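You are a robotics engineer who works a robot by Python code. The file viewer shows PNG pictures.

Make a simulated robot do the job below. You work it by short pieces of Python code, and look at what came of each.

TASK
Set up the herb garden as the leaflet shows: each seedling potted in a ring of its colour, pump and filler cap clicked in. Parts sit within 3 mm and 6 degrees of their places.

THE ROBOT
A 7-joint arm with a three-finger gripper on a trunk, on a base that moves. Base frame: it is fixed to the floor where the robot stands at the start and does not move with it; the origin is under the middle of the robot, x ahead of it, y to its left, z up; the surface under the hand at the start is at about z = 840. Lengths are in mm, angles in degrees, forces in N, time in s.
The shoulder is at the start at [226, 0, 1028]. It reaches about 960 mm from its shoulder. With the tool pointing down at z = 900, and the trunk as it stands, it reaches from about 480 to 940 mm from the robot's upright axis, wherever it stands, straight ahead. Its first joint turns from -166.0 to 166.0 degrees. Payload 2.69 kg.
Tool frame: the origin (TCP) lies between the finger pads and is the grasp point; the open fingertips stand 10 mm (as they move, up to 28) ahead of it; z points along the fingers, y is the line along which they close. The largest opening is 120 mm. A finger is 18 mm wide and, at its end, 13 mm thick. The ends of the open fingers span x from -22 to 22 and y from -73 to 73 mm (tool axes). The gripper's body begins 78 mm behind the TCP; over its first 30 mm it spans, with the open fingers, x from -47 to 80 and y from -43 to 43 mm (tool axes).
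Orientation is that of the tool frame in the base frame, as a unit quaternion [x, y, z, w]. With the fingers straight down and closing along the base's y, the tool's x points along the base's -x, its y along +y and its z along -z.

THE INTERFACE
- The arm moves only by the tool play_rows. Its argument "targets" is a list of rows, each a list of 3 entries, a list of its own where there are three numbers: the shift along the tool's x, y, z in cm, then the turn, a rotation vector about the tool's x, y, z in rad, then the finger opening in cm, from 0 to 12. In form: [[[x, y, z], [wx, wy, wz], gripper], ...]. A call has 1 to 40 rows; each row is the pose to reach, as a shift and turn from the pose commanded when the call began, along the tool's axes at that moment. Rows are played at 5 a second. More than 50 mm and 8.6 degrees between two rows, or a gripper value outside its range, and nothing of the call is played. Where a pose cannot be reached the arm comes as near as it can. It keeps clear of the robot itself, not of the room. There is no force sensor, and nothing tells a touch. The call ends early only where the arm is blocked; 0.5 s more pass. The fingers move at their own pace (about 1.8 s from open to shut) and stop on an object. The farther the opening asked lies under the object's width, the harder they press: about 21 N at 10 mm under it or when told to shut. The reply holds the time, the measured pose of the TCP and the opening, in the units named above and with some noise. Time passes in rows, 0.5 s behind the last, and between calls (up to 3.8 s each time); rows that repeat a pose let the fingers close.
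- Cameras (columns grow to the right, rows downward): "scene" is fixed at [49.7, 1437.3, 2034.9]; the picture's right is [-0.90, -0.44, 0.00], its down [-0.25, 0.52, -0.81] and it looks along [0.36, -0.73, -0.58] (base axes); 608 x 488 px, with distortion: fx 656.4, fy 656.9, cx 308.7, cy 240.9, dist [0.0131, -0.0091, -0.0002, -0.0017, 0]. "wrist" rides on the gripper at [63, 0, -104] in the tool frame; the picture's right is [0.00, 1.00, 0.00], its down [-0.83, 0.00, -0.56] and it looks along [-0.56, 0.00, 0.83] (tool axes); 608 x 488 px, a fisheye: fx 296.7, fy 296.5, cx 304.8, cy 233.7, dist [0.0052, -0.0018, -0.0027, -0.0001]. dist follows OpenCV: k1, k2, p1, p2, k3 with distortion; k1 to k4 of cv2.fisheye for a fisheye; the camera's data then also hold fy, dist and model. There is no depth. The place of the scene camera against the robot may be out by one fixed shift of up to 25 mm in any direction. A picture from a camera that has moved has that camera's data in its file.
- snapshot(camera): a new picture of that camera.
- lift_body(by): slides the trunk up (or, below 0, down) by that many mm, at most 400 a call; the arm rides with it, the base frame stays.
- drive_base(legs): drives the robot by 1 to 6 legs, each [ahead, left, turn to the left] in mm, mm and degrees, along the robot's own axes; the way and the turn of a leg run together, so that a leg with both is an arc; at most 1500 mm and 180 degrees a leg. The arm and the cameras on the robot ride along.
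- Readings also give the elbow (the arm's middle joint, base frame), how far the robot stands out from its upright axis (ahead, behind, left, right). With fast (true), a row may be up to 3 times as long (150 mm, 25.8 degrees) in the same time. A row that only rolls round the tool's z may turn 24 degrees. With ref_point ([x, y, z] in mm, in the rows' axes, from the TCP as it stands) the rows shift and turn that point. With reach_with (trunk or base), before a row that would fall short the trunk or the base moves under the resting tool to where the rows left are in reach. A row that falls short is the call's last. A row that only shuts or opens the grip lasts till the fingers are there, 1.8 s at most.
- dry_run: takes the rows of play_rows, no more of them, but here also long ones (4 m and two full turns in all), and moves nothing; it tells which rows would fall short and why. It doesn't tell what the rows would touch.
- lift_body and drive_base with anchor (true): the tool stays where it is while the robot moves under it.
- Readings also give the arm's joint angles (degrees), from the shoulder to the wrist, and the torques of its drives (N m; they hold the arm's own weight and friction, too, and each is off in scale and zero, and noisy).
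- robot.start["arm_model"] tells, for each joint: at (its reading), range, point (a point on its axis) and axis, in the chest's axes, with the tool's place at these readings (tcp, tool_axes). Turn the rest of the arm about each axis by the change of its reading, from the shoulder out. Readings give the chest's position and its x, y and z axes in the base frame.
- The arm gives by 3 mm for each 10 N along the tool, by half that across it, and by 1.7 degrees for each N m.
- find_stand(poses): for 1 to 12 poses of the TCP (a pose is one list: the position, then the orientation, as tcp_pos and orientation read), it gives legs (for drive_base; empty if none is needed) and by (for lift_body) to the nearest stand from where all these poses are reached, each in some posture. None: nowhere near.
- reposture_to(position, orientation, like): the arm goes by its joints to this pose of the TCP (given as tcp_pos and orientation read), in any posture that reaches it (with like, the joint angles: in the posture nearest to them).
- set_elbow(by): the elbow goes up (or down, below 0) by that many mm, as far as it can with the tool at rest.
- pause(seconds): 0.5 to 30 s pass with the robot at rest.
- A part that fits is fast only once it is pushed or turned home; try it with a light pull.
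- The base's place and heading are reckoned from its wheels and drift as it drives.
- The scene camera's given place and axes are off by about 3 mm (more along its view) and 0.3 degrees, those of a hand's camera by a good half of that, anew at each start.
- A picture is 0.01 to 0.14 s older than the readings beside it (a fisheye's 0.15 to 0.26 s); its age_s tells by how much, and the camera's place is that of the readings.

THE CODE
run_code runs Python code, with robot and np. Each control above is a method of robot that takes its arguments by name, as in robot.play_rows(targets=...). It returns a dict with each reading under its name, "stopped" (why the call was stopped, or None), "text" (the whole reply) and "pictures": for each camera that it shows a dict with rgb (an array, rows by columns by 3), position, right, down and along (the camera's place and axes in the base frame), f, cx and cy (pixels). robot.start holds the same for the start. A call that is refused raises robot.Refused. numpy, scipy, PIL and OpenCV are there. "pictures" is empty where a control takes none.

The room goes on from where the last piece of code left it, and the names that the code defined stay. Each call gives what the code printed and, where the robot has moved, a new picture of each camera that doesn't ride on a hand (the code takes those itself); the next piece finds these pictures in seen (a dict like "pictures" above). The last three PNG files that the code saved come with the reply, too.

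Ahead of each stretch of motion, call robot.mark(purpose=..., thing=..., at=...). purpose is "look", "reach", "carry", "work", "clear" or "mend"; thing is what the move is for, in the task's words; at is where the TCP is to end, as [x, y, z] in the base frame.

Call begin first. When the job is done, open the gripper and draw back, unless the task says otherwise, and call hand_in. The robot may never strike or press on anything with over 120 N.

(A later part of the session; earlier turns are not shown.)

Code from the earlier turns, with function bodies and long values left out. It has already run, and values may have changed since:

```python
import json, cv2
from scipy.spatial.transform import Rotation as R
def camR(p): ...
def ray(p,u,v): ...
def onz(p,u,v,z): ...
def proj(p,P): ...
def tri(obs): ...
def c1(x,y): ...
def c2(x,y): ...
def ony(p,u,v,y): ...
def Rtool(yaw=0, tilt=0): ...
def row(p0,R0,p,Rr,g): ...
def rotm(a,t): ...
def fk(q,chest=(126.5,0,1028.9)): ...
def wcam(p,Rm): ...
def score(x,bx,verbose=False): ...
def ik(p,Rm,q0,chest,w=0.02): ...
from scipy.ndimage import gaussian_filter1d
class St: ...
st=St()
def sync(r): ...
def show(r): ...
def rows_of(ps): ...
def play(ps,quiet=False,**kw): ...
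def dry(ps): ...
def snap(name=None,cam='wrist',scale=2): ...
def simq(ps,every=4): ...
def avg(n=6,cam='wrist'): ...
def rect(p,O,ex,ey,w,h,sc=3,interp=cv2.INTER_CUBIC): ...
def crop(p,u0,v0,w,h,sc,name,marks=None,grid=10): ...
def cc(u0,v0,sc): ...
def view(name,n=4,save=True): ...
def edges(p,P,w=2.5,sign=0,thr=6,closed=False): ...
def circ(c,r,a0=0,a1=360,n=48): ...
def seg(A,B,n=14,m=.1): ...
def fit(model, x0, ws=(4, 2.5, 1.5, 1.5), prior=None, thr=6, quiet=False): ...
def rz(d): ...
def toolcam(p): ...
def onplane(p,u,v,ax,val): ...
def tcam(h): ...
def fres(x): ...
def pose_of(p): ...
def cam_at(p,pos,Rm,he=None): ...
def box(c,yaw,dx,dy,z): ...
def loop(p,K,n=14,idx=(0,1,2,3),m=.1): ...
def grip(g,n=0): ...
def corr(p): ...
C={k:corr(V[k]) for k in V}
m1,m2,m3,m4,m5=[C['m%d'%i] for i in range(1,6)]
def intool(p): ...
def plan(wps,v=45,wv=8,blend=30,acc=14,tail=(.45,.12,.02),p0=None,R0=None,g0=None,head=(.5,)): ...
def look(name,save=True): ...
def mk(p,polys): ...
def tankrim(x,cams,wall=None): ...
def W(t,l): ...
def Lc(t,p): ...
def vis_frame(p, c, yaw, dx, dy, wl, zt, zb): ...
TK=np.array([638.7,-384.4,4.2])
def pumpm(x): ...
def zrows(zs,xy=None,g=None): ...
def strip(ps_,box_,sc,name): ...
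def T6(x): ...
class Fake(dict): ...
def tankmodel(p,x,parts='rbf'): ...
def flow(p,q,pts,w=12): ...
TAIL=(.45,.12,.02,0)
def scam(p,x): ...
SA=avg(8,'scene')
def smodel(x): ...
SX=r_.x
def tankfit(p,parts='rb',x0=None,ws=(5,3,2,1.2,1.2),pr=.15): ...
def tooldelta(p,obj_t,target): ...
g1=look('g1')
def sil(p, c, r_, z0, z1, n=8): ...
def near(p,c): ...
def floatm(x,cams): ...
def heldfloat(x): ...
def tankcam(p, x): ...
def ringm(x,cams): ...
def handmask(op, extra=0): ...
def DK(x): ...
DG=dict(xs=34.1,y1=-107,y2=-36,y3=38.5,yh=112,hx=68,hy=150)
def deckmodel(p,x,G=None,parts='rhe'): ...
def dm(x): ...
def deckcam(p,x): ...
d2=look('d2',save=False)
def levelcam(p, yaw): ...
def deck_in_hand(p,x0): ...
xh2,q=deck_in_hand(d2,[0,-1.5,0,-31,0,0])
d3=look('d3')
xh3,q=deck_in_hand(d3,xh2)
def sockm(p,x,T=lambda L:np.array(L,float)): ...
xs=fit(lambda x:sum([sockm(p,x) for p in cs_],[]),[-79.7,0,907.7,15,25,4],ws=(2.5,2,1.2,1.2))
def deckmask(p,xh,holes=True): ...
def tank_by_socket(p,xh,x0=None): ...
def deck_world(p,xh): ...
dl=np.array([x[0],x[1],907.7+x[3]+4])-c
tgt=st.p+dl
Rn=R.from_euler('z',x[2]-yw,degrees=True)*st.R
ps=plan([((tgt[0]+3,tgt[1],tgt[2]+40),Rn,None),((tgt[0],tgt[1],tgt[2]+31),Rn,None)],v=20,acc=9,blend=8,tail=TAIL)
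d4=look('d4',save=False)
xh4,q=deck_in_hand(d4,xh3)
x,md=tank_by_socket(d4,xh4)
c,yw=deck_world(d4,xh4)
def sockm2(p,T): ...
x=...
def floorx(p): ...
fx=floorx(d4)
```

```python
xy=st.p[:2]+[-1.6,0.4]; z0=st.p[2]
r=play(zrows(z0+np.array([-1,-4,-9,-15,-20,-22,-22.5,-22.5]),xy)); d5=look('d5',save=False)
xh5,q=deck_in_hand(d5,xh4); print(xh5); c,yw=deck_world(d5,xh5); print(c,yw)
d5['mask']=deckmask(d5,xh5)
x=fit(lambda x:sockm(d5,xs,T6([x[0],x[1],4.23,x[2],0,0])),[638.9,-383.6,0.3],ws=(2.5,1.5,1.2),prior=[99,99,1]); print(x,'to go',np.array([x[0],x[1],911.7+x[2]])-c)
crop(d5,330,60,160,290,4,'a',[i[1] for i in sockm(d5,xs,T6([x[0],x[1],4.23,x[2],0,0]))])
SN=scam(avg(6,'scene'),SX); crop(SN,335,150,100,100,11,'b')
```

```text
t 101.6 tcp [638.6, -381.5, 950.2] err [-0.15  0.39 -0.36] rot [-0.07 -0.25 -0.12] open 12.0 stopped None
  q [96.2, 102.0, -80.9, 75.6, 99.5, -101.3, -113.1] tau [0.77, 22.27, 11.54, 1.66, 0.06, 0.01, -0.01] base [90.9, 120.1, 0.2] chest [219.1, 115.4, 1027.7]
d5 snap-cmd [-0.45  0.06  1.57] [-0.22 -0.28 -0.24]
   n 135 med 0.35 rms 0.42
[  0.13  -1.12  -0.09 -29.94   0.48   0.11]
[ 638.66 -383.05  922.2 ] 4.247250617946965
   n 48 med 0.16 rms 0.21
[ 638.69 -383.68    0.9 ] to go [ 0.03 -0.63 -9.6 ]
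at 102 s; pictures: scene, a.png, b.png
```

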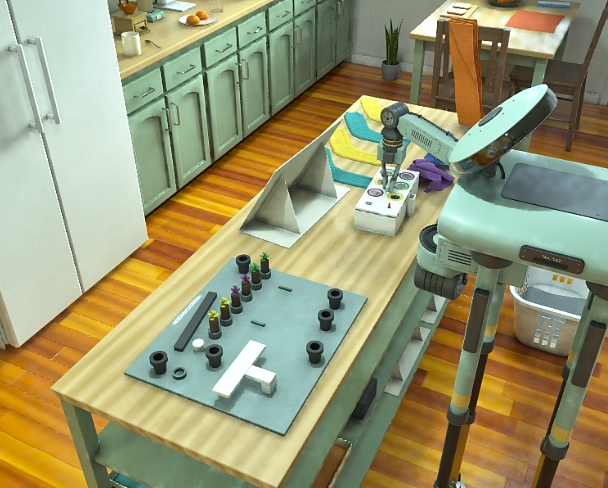

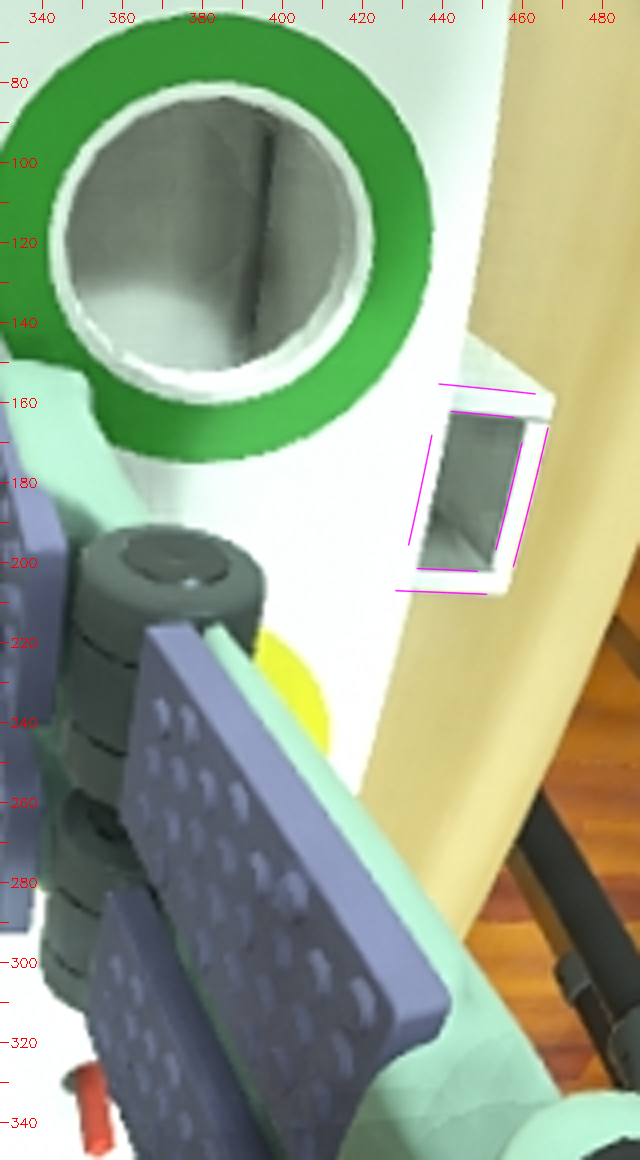

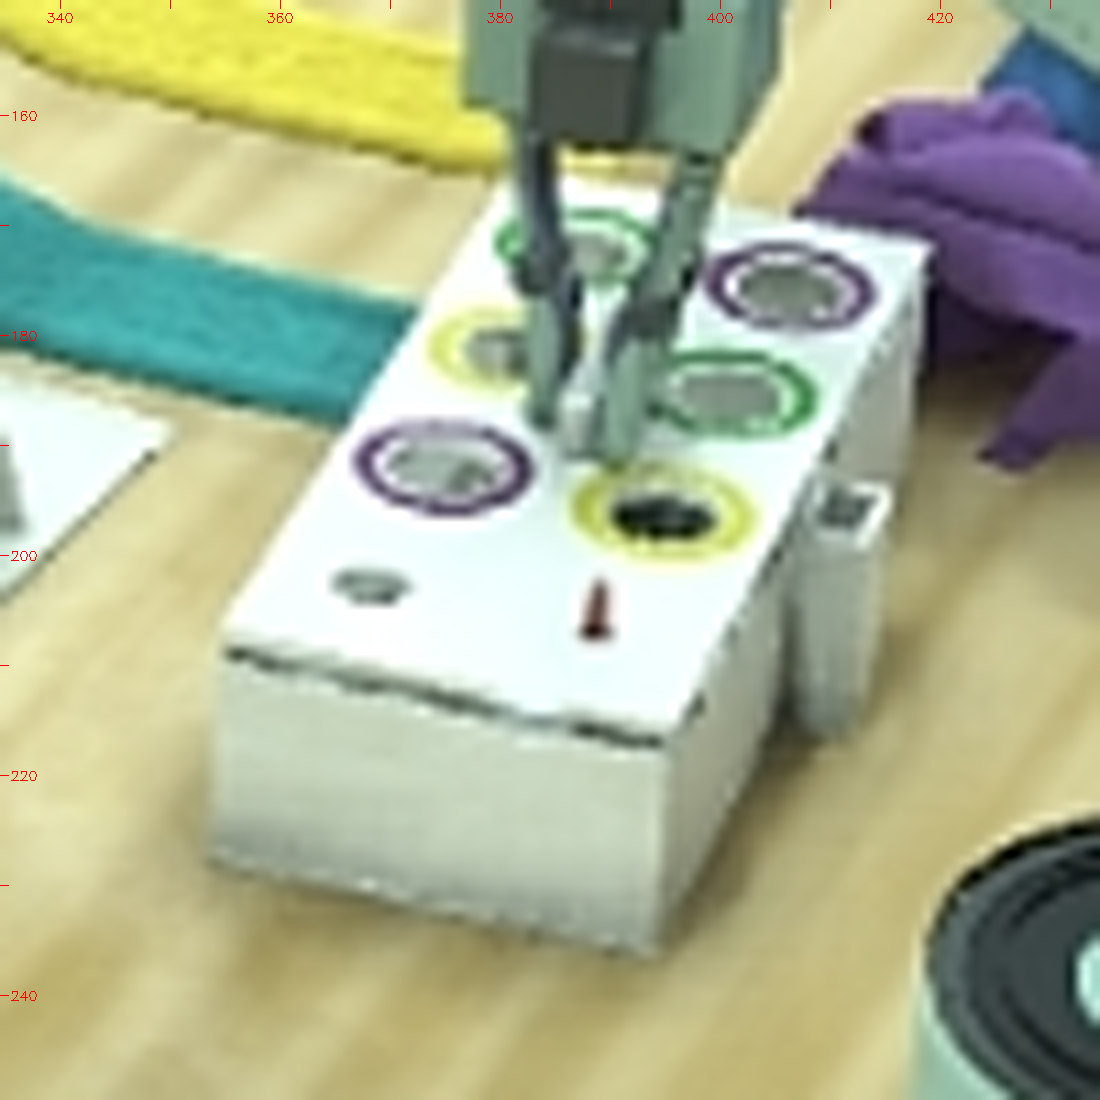

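```python
xy=st.p[:2]+[0.05,-0.5]; z0=st.p[2]
r=play(zrows(z0+np.array([-1.5,-4,-6.5,-8.5,-10,-10.7,-10.7,-10.7]),xy)); d6=look('d6',save=False)
xh6,q=deck_in_hand(d6,xh5); print(xh6); c,yw=deck_world(d6,xh6); print(c,yw)
d6['mask']=deckmask(d6,xh6)
x=fit(lambda x:sockm(d6,xs,T6([x[0],x[1],4.23,x[2],0,0])),[638.9,-383.6,0.3],ws=(3.5,2.5,1.5,1.2),prior=[99,99,1]); print(x,'to go',np.array([x[0],x[1],911.7+x[2]])-c)
crop(d6,330,60,160,290,4,'a',[i[1] for i in sockm(d6,xs,T6([x[0],x[1],4.23,x[2],0,0]))])
SN=scam(avg(6,'scene'),SX); crop(SN,335,150,100,100,11,'b')
```

```text
t 103.3 tcp [636.9, -382.2, 944.5] err [-1.9   0.19  4.64] rot [-0.23 -0.25 -0.12] open 12.0 stopped None
  q [96.3, 101.3, -81.0, 76.0, 98.9, -101.0, -113.0] tau [0.43, 17.83, 8.11, 2.24, 0.11, -0.09, -0.03] base [90.9, 120.1, 0.2] chest [218.7, 115.7, 1027.8]
d6 snap-cmd [-1.04  1.06  5.07] [-0.22 -0.28 -0.2 ]
   n 136 med 0.33 rms 0.4
[  0.12  -1.12  -0.1  -29.95   0.48   0.36]
[ 638.11 -382.56  915.  ] 4.2692883415715475
   n 55 med 0.12 rms 0.21
[ 639.02 -382.86    0.78] to go [ 0.91 -0.3  -2.51]
at 103 s; pictures: scene, a.png, b.png
```

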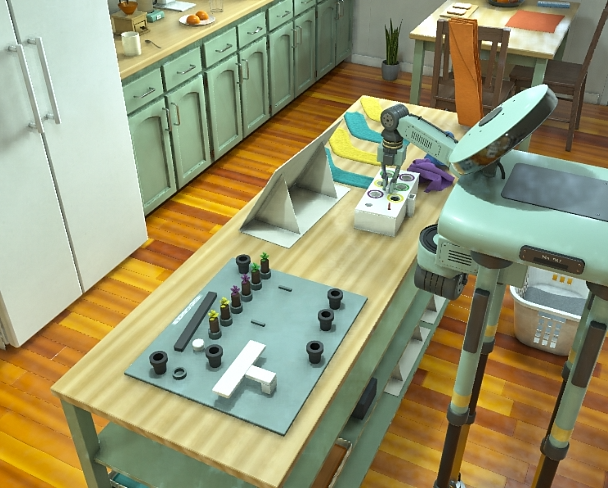

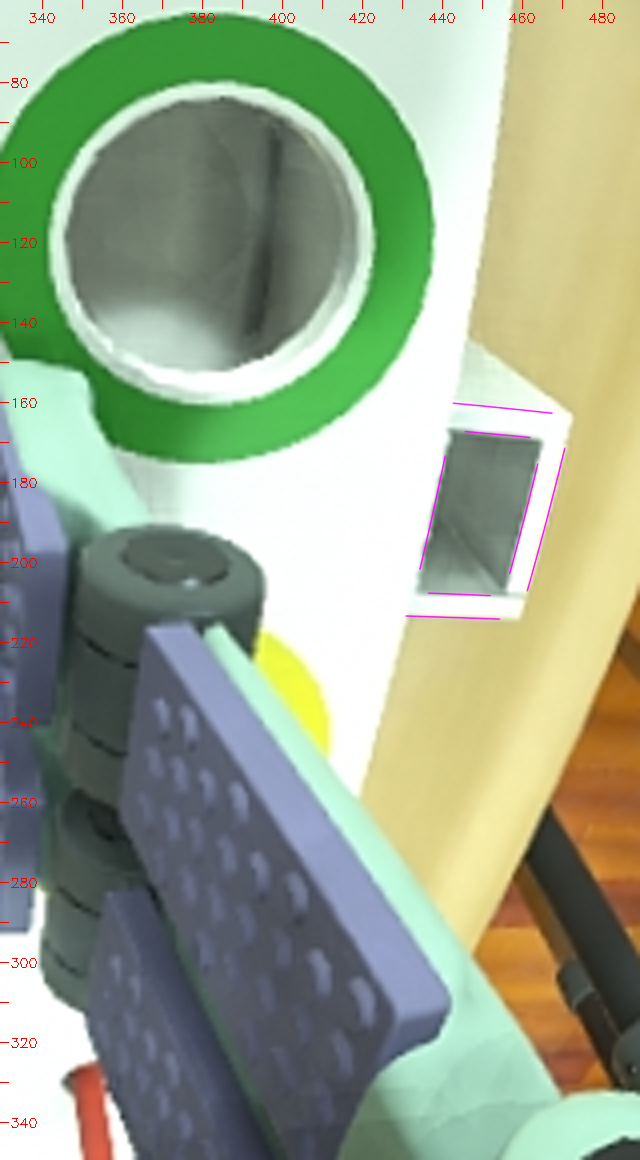

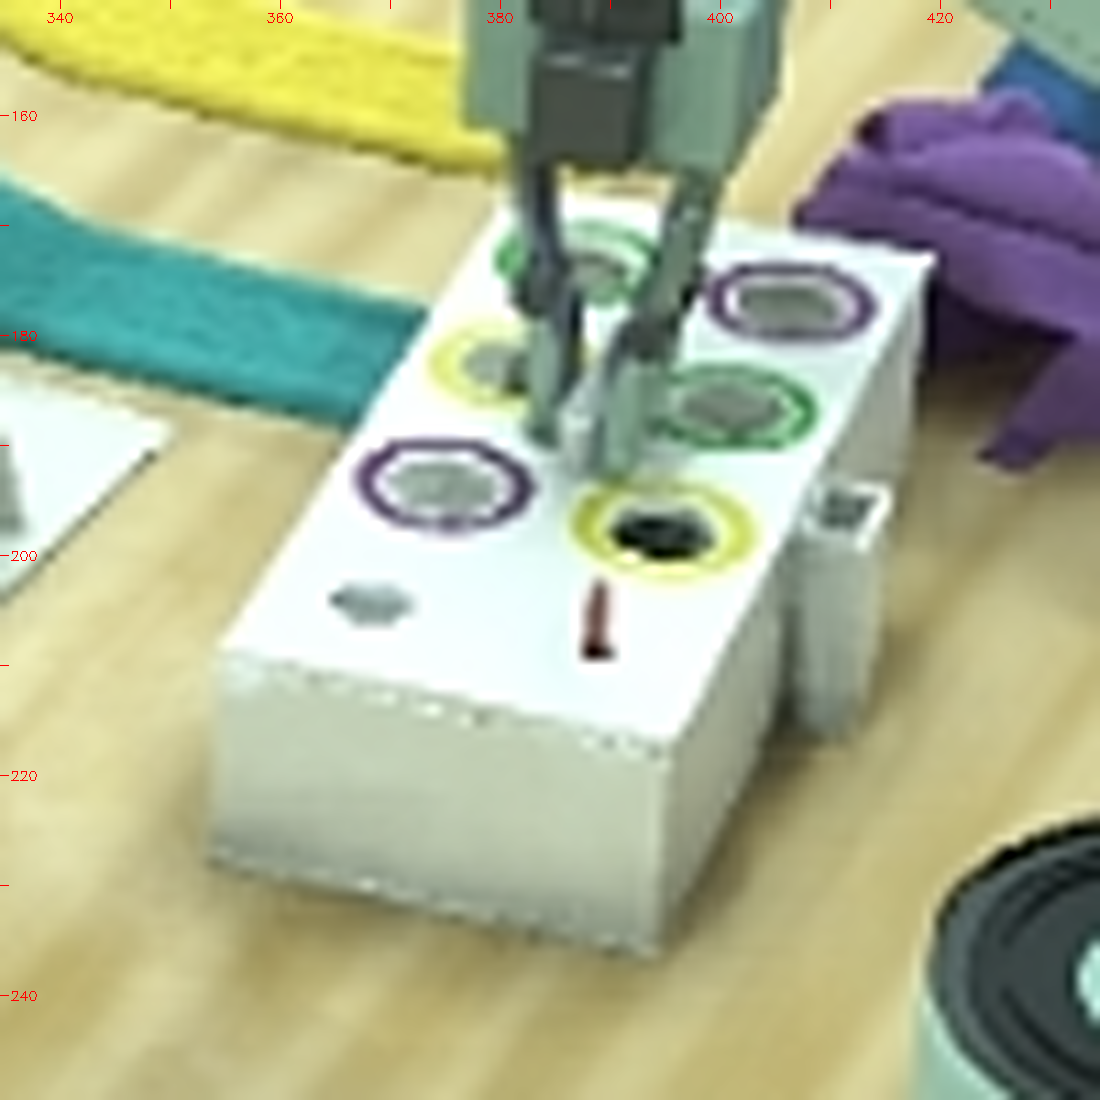

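```python
for nm,xh_ in (('d3',xh3),('d5',xh5),('d2',xh2)):
    q=deckcam(levelcam(C[nm],90),xh_); q.pop('mask',None)
    for sx in (-1,1):
        c_=[sx*DG['xs'],DG['y2']]; a0=near(q,c_)
        x=fit(lambda x:[(q,circ([c_[0]+x[0],c_[1]+x[1],0],x[2],a0-75,a0+75,30)),(q,circ([c_[0]+x[0],c_[1]+x[1],0],27.2)),(q,circ([c_[0]+x[0],c_[1]+x[1],-x[3]],x[2],a0+110,a0+250,30))],[0,0,16.8,4.5],ws=(2,1.2,1.2),quiet=True); print(nm,sx,x)
crop(d2,330,65,110,110,10,'a')
crop(m2,150,35,50,115,10,'b')
crop(g1,150,245,40,70,14,'c')
```

```text
d3 -1 [ 0.03 -0.19 17.68  6.48]
d3 1 [-0.09 -0.09 17.63  5.95]
d5 -1 [ 0.03 -0.16 17.56  6.13]
d5 1 [-0.1  -0.07 17.51  5.76]
d2 -1 [ 0.01 -0.17 17.52  5.9 ]
d2 1 [-0.08 -0.08 17.46  5.63]
at 103 s; pictures: a.png, b.png, c.png
```

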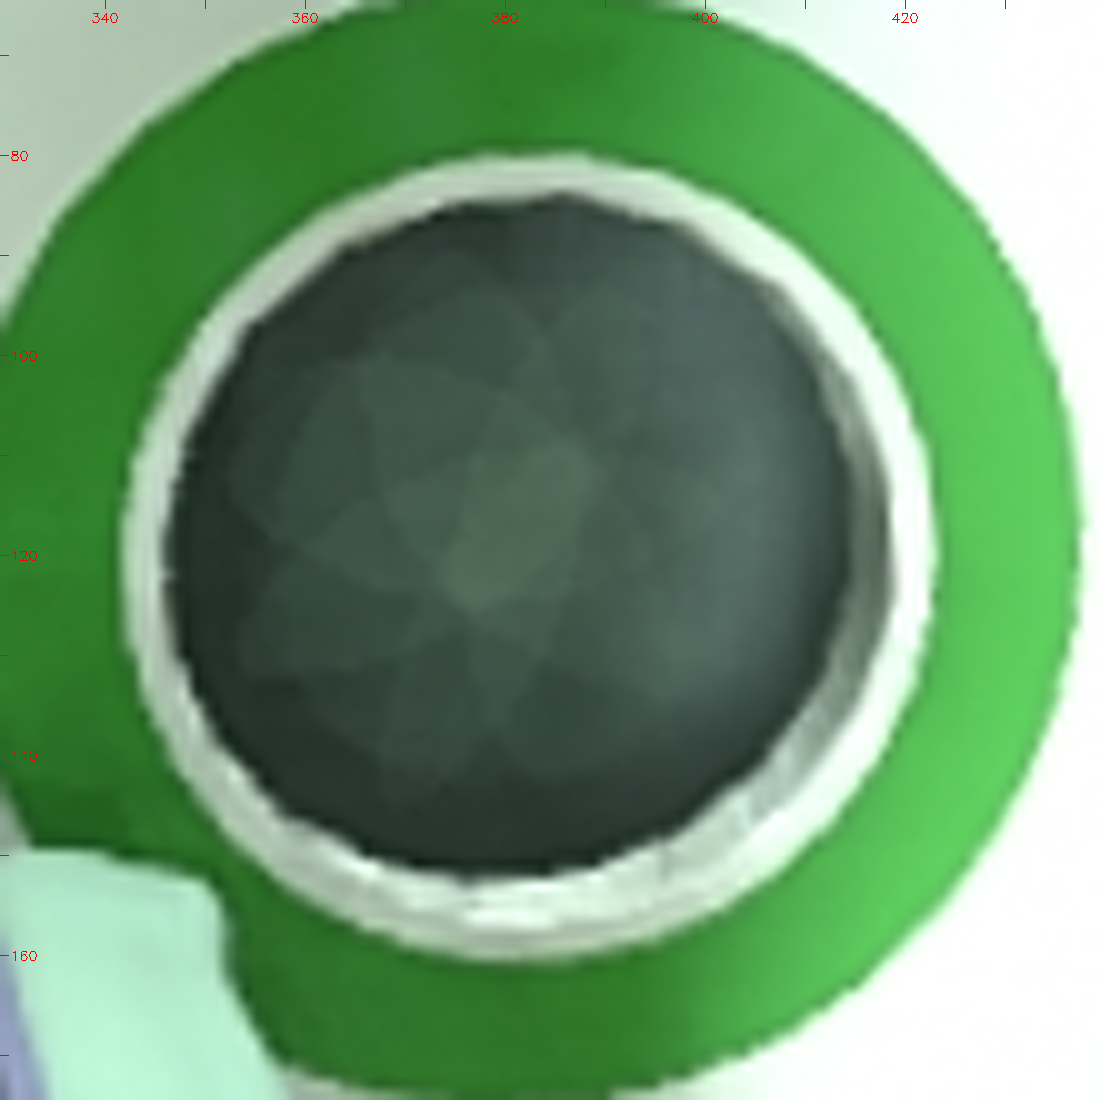

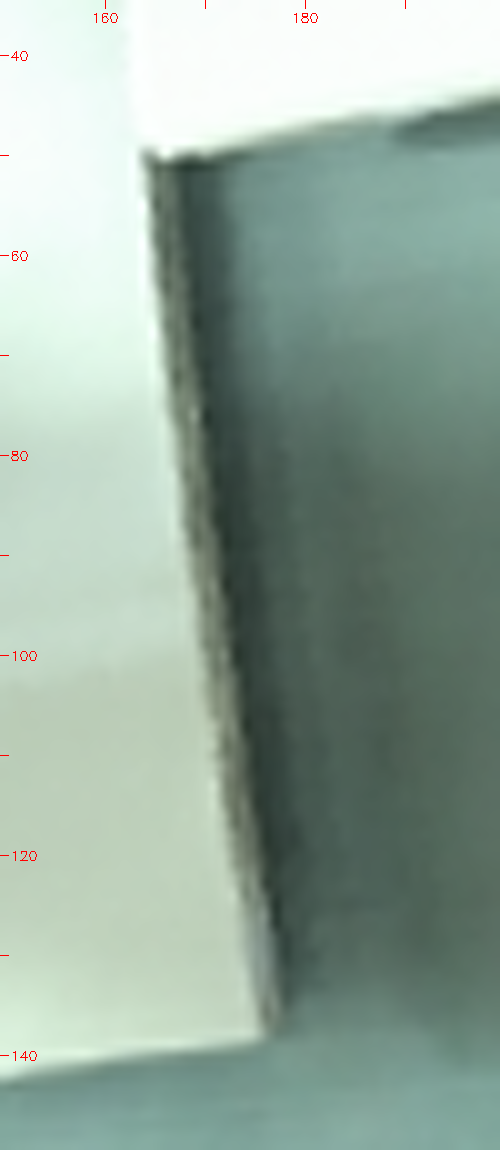

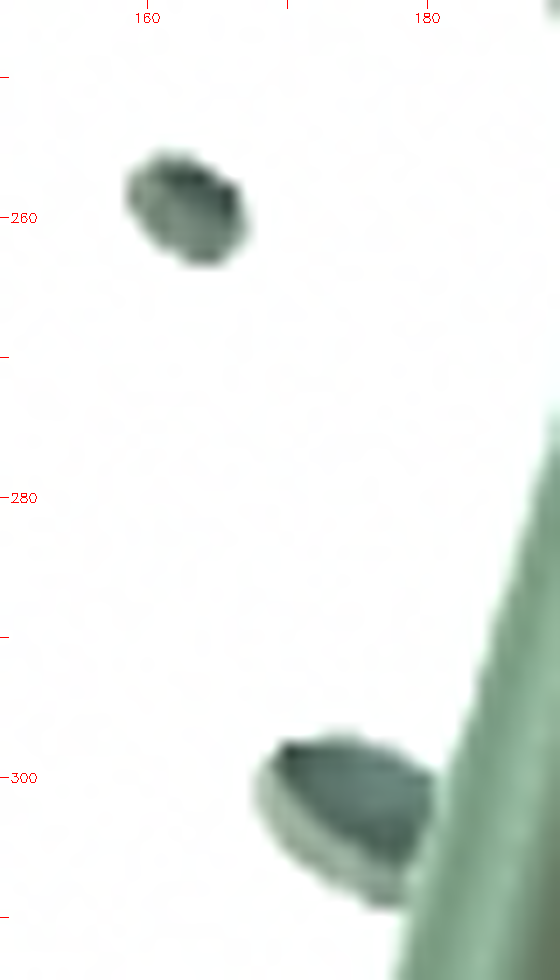

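```python
for k in ('m3','m5','d1','d2'): C[k]['mask']=handmask(C[k]['open'] if 'open' in C[k] else 58)
xc=fit(lambda x:[(p,circ(x[:3],x[3])) for p in (m1,m2,m5)],[829,465,870,15],ws=(3,2,1.5)); print('cap',xc)
crop(m5,120,260,70,80,12,'a',[circ(xc[:3],xc[3])]); crop(m2,215,155,60,60,14,'b',[circ(xc[:3],xc[3])])
SN=scam(SA,SX); crop(SN,180,325,40,40,22,'c',[circ(xc[:3],xc[3])])
def postm(x,cams):
    o=[]
    for p in cams:
        K=box(x[:2],x[2],x[4],x[5],x[3]); Kb=box(x[:2],x[2],x[4],x[5],x[6])
        o+=loop(p,K,n=16,idx=(0,2),m=.05)+loop(p,K,n=6,idx=(3,),m=.2)+loop(p,Kb,n=16,idx=(0,),m=.05)
    return o
xp=fit(lambda x:postm(x,[m1,m2,m3]),[892,383,10,863,23,230,850],ws=(4,3,2,1.5)); print('post',xp)
```

```text
n 120 med 0.25 rms 0.51
cap [827.72 464.76 873.03  14.88]
   n 108 med 0.1 rms 0.22
post [893.03 377.21  10.15 861.61  24.04 215.04 847.88]
at 103 s; pictures: a.png, b.png, c.png
```

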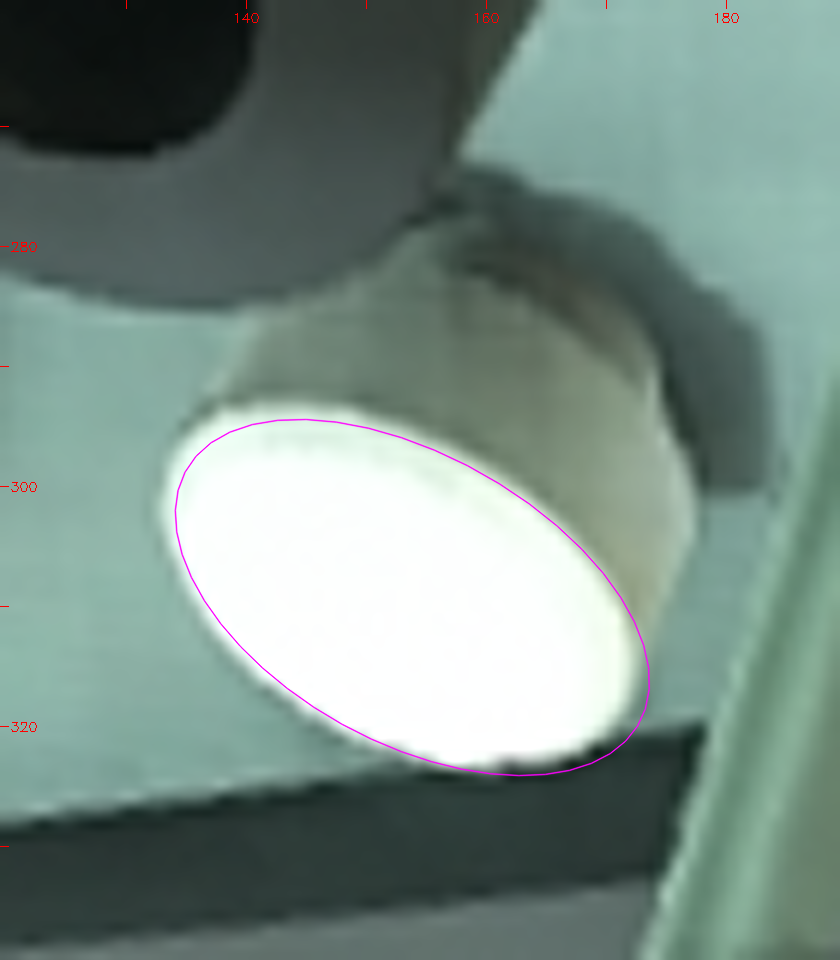

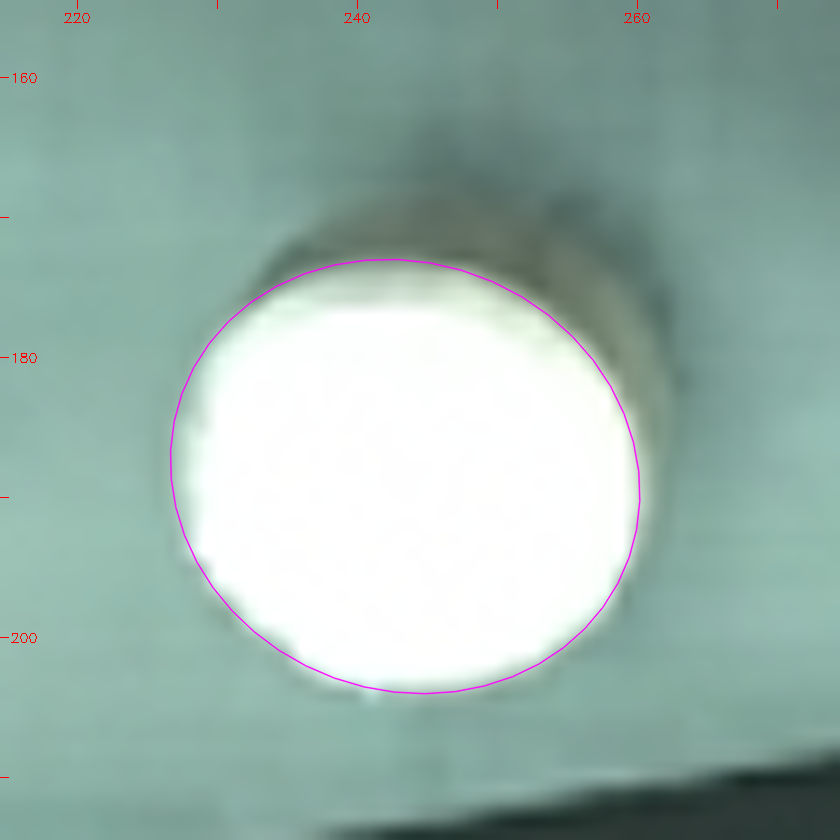

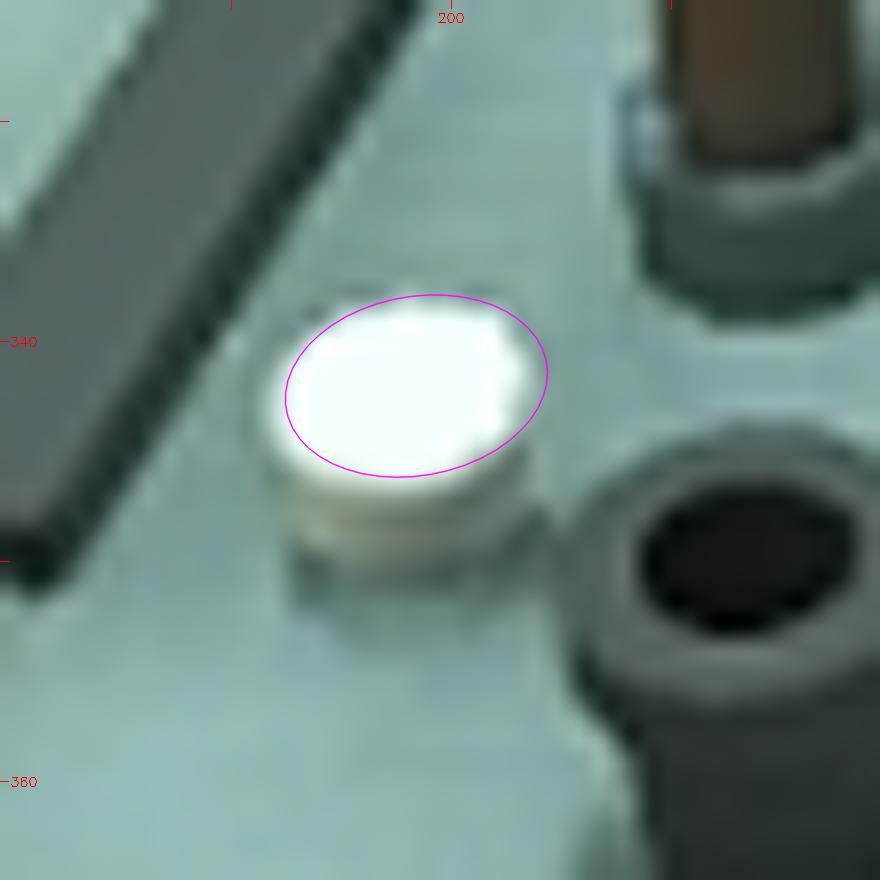

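```python
robot.mark(purpose='clear',thing='deck',at=[639,-382,990])
r=play(zrows([st.p[2]+3.5])+zrows([st.p[2]+3.5],g=28),quiet=True)
ps=plan([((st.p[0],st.p[1],1000),None,44)],v=35,tail=TAIL); r=play(ps); d7=look('d7'); d7['mask']=handmask(d7['open'])
xD=fit(lambda x:deckmodel(d7,x),[638.5,-383.3,4.25,914.3,0,0],ws=(4,3,2,1.2,1.2),prior=[99,99,99,99,.3,.3]); print('deck',xD)
x=fit(lambda x:sockm(d7,xs,T6([x[0],x[1],xD[2],x[2],0,0])),[638.5,-383.3,xD[3]-914.3],ws=(3.5,2.5,1.5,1.2),prior=[99,99,.5]); print('tank',x)
```

```text
t 106.7 tcp [637.2, -382.2, 1000.2] err [-1.6   0.19  0.2 ] rot [ 0.01 -0.32 -0.36] open 43.6 stopped None
  q [94.4, 105.4, -78.3, 70.8, 101.2, -105.5, -114.8] tau [0.52, 21.55, 10.26, 1.74, 0.03, 0.0, 0.01] base [90.9, 120.1, 0.2] chest [218.3, 118.8, 1027.4]
d7 snap-cmd [-0.75  0.35  0.31] [-0.06 -0.33 -0.21]
   n 225 med 0.17 rms 0.23
deck [ 637.67 -382.69    4.23  914.87   -0.24   -0.07]
   n 67 med 0.15 rms 0.25
tank [ 638.48 -383.01    0.72]
at 107 s; pictures: scene, v.png
```

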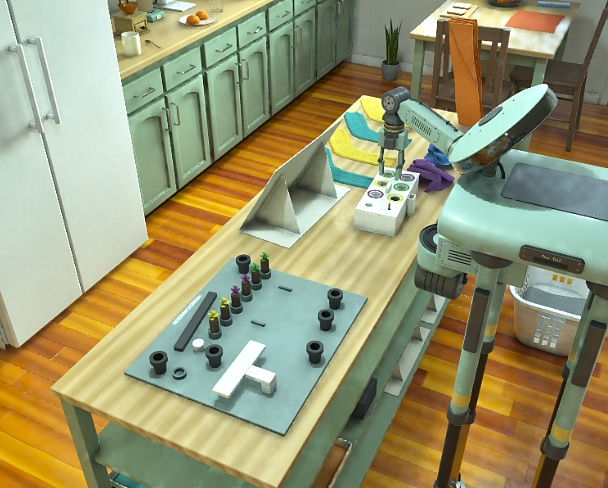

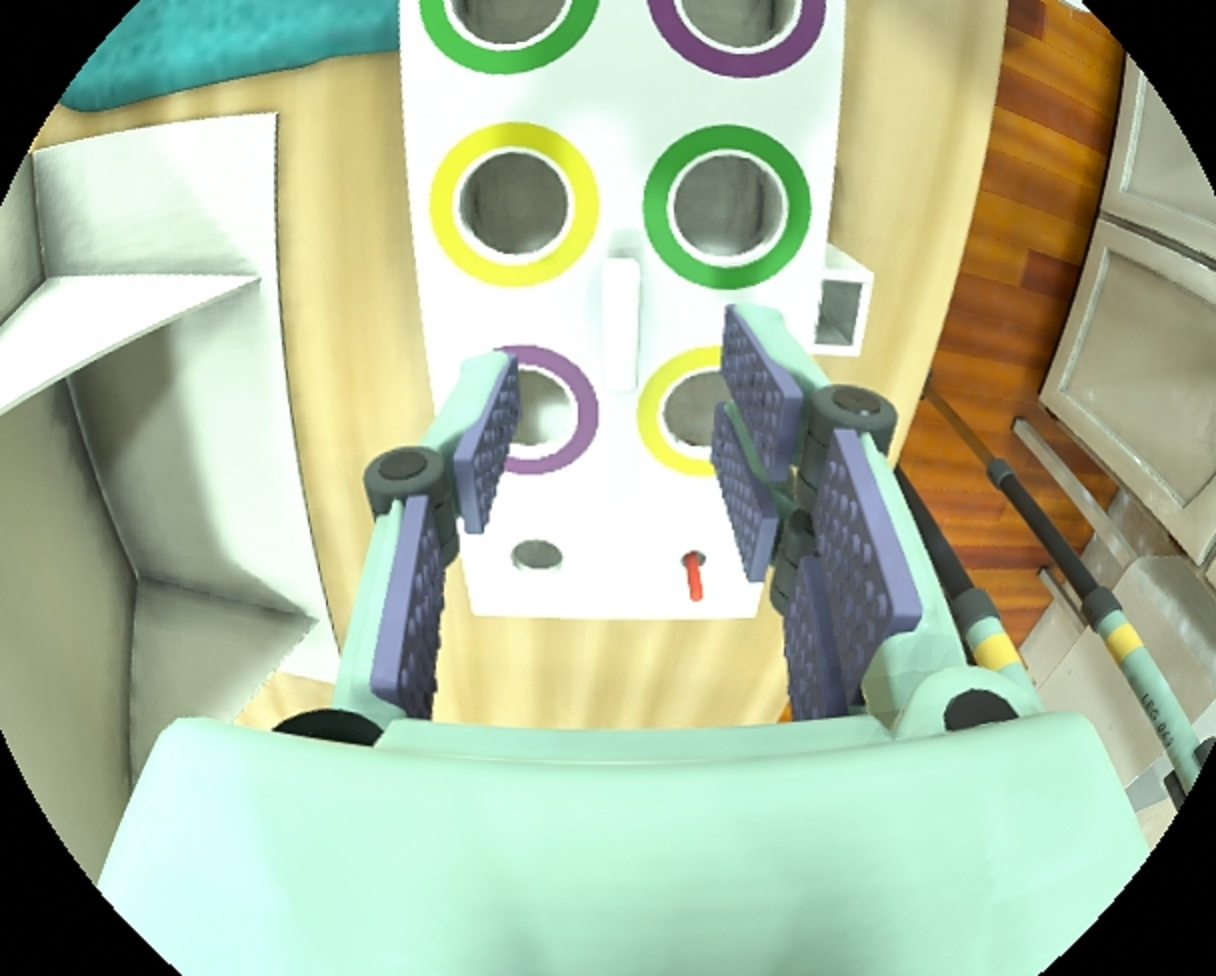

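```python
robot.mark(purpose='reach',thing='filler cap',at=[828,465,892])
ps=plan([((710,0,1010),None,42),((822,445,1003),Rtool(96),42),((828.5,465,985),Rtool(96),42),((828.5,465,940),Rtool(96),42)],tail=TAIL,blend=20); print(len(ps),dry(ps))
r=play(ps); k1=look('k1'); k1['mask']=handmask(k1['open'])
crop(k1,265,105,90,90,12,'a',[circ(xc[:3],xc[3])])
```

```text
28 every row is in reach
t 112.3 tcp [829.4, 466.5, 938.2] err [ 0.9  1.5 -1.8] rot [-0.32 -0.02  0.  ] open 42.5 stopped None
  q [0.7, 107.7, -92.3, 68.3, 107.2, -94.6, -28.2] tau [0.49, 21.67, 10.04, 0.93, 0.04, 0.04, 0.04] base [90.9, 120.1, 0.2] chest [218.3, 118.8, 1027.1]
k1 snap-cmd [ 0.3   0.98 -0.18] [-0.35 -0.05 -0.03]
at 112 s; pictures: scene, v.png, a.png
```

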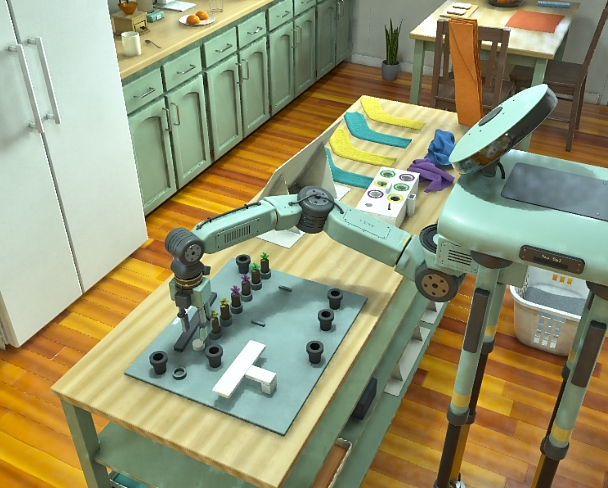

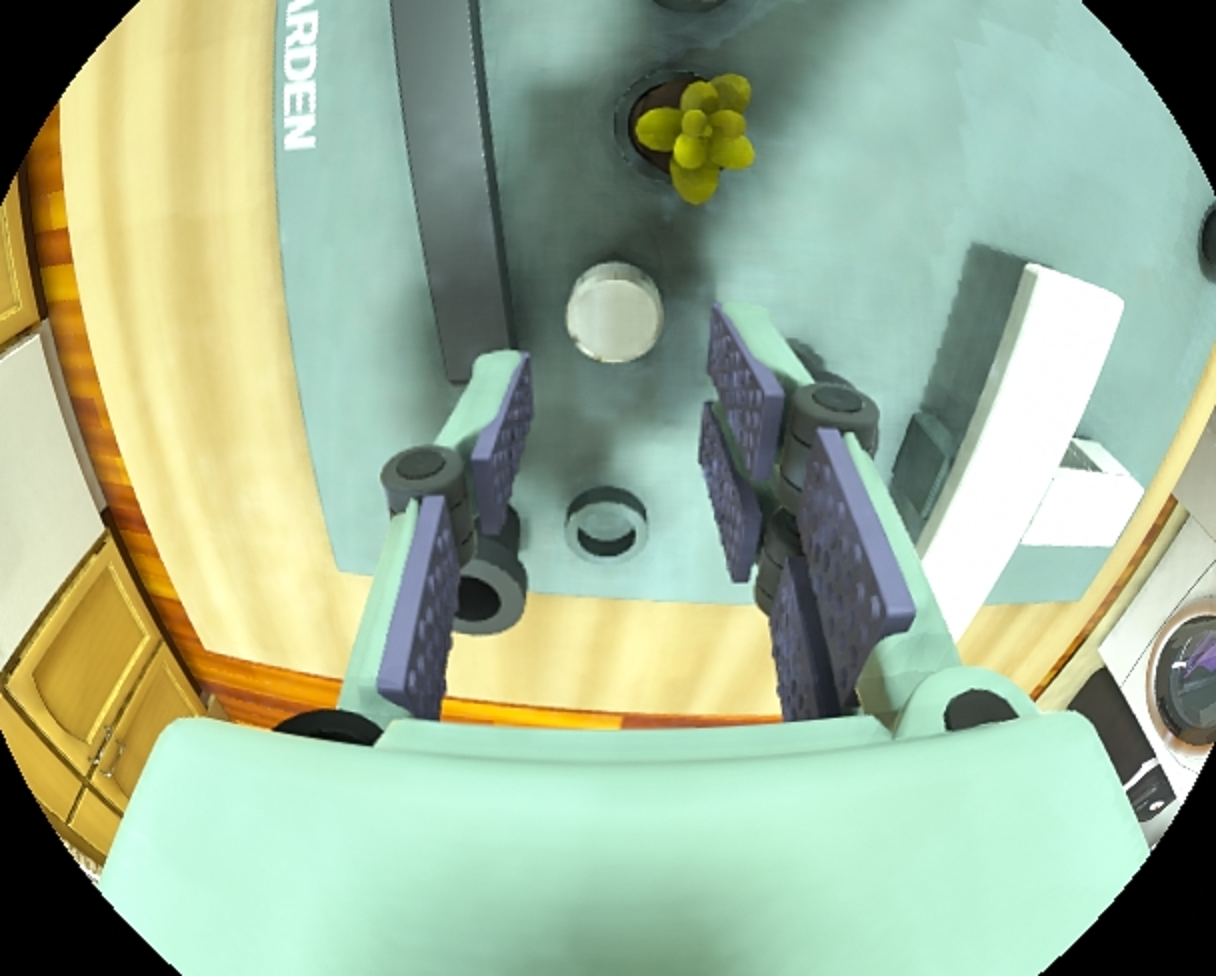

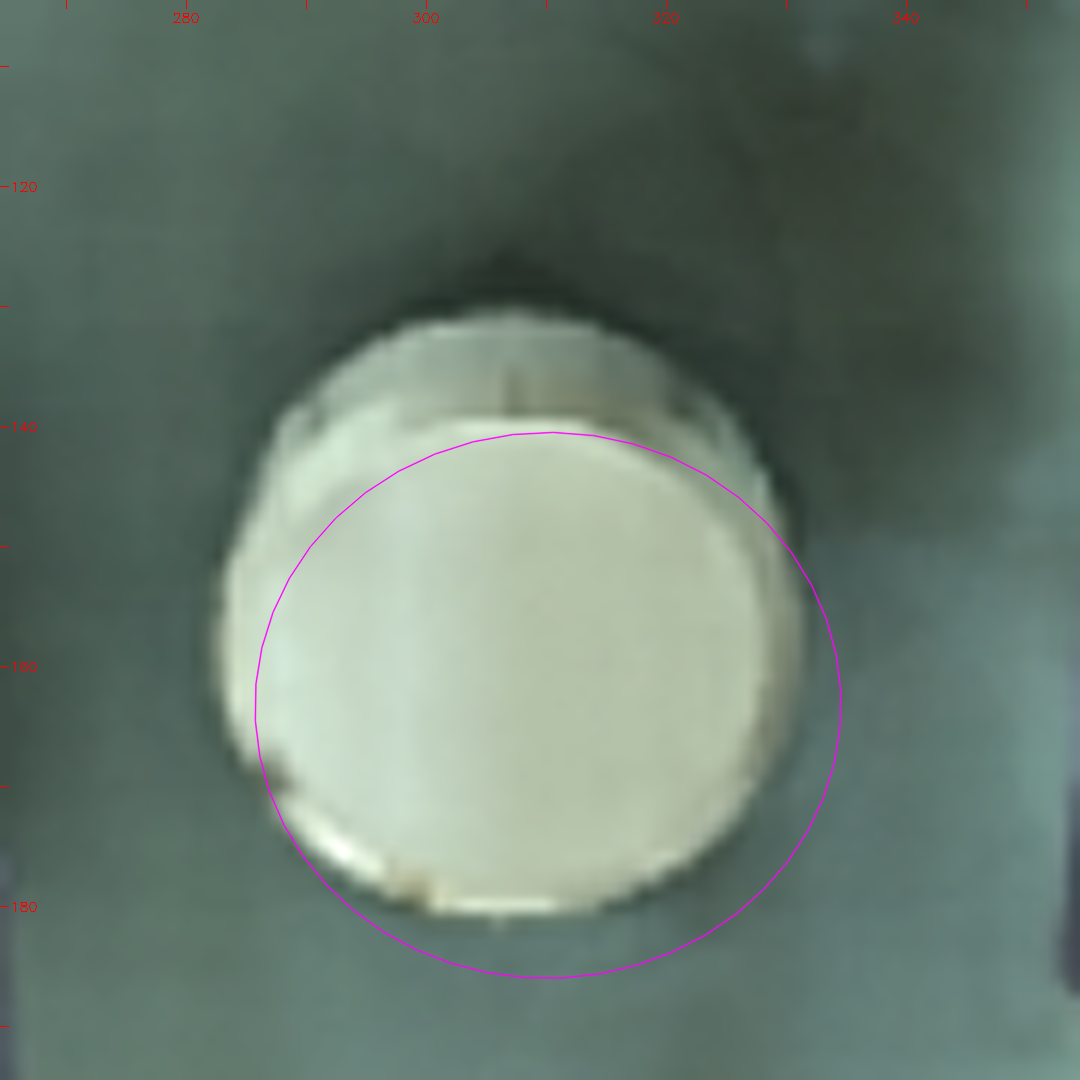

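```python
def capm(x,cams):
    o=[]
    for p in cams:
        a0=near(p,x); o+=[(p,circ(x[:3],x[4],a0+95,a0+265,24)),(p,circ([x[0],x[1],x[3]],x[4],a0-60,a0+60,16))]
    return o
for cams in ([k1,m2],[k1,m5],[k1,m2,m5,m1]):
    xc2=fit(lambda x:capm(x,cams),[829.3,462.5,870.5,858,14.9],ws=(3,2,1.5,1.2)); print(xc2)
x=fit(lambda x:[(p,circ(x[:3],r_)) for p in (k1,m3) for r_ in (x[3],)],[820,558.5,862,11.7],ws=(3,2,1.5)); print('holder',x)
crop(k1,420,110,170,190,6,'a'); crop(m5,120,260,70,80,12,'b',[i[1] for i in capm(xc2,[m5])])
```

```text
n 69 med 0.15 rms 0.4
[829.98 463.56 867.88 854.38  14.97]
   n 58 med 0.14 rms 0.31
[830.   462.25 871.65 857.89  14.67]
   n 90 med 0.19 rms 0.48
[829.99 462.27 871.67 857.92  14.66]
   n 86 med 0.26 rms 0.34
holder [822.65 558.8  857.8   12.05]
at 112 s; pictures: a.png, b.png
```

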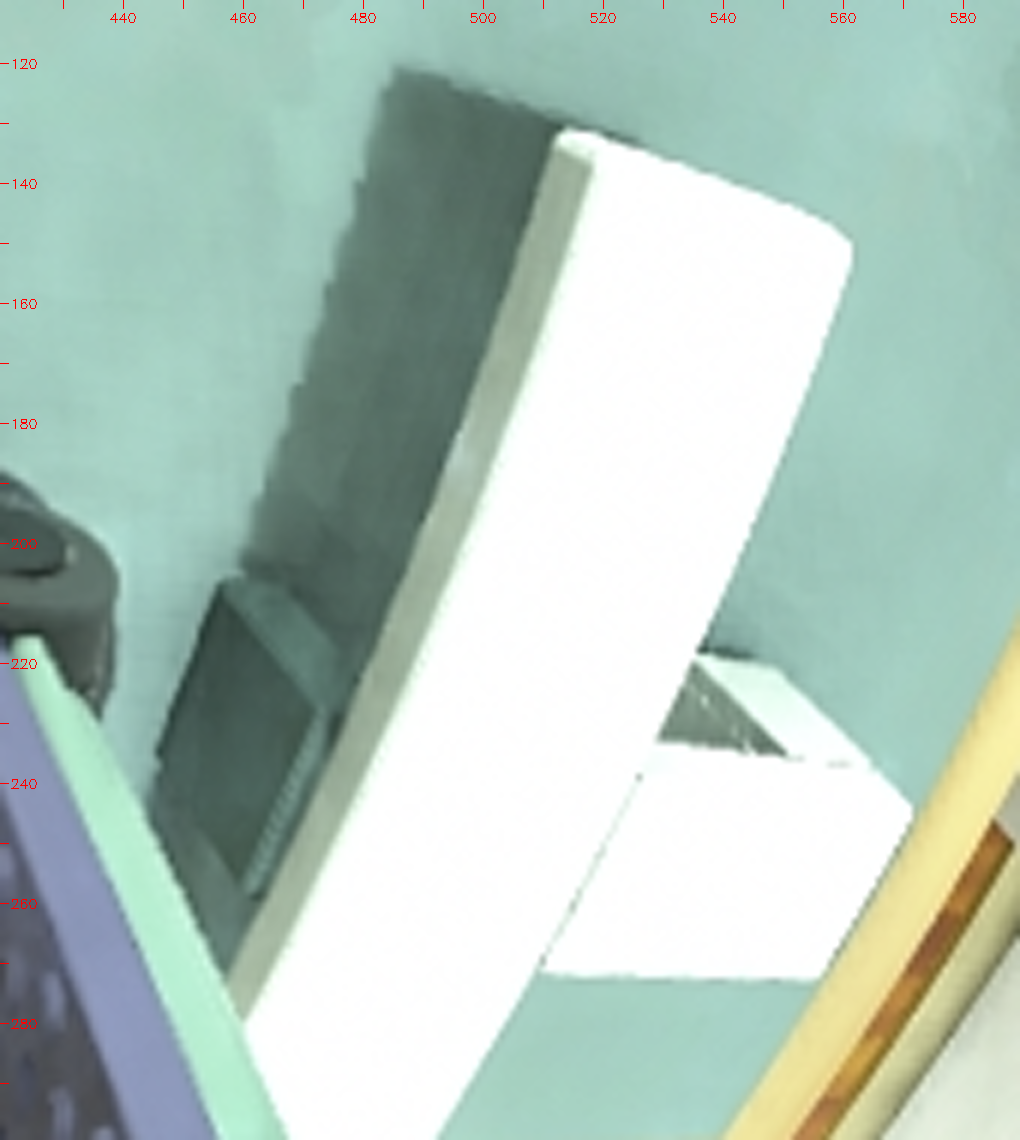

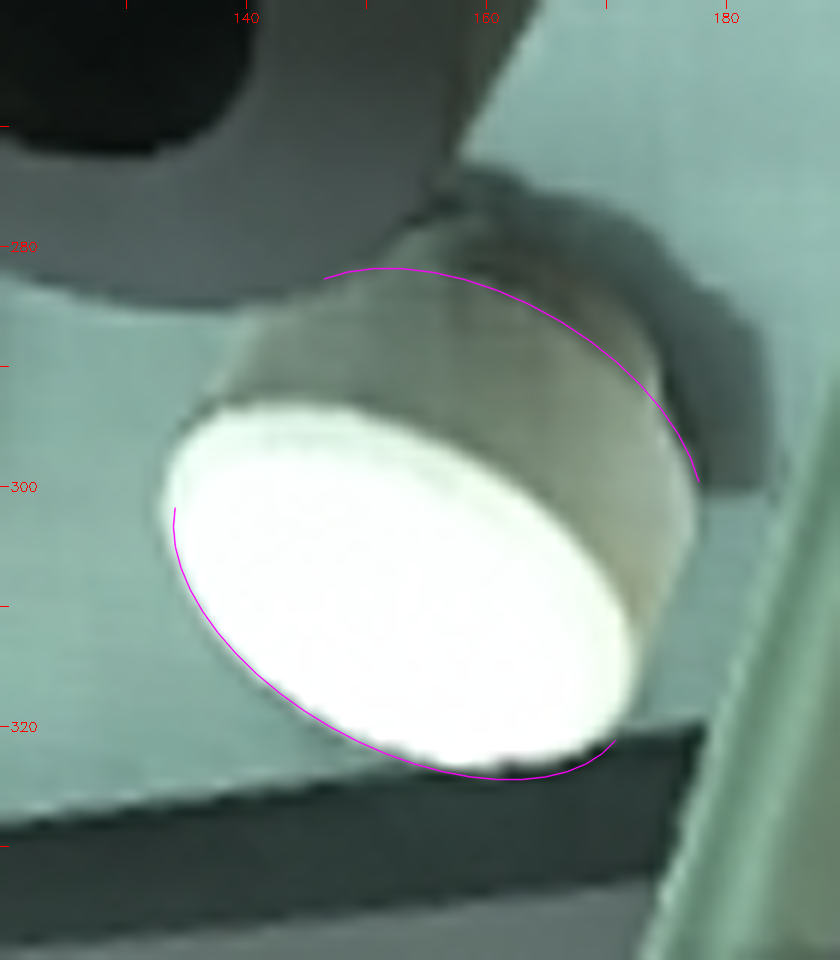

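```python
xk=fit(lambda x:capm([*x,15.0],[k1]),[830,463.5,868,854.5],ws=(2,1.5,1.2)); print(xk)
pe=np.array([onz(k1,u,v,861) for u,v in [(243,60),(249,130),(253,170)]]); print('post edge',pe, [k1['tR'].T@(q-[xk[0],xk[1],0]) for q in pe])
tgt=st.p+tooldelta(k1,[0,0,20],[xk[0],xk[1],xk[2]]); print(tgt)
ps=plan([((tgt[0],tgt[1],915),None,37),(tgt,None,36)],v=22,acc=10,blend=8,tail=(.4,.1)); r=play(ps,quiet=True)
r=grip(15,1); k2=look('k2',save=False)
crop(k2,255,135,110,110,10,'a')
```

```text
n 39 med 0.15 rms 0.26
[829.88 463.15 868.69 855.74]
post edge [[874.18 405.59 861.  ]
 [867.95 449.82 861.  ]
 [864.25 477.05 861.  ]] [array([  67.09,  -38.31, -860.6 ]), array([  22.46,  -36.71, -860.87]), array([  -5.01,  -35.87, -861.04])]
[829.56 462.29 888.88]
t 114.9 tcp [829.6, 463.9, 887.6] err [ 0.04  1.61 -1.28] rot [-0.32 -0.02  0.  ] open 29.8 stopped None
  q [2.1, 104.3, -94.9, 72.0, 105.0, -90.2, -26.9] tau [0.73, 22.22, 10.69, 0.79, 0.07, -0.03, 0.02] base [90.9, 120.1, 0.2] chest [218.1, 118.9, 1029.1]
k2 snap-cmd [-0.45  0.3   0.2 ] [-0.39 -0.01 -0.01]
at 115 s; pictures: scene, a.png
```

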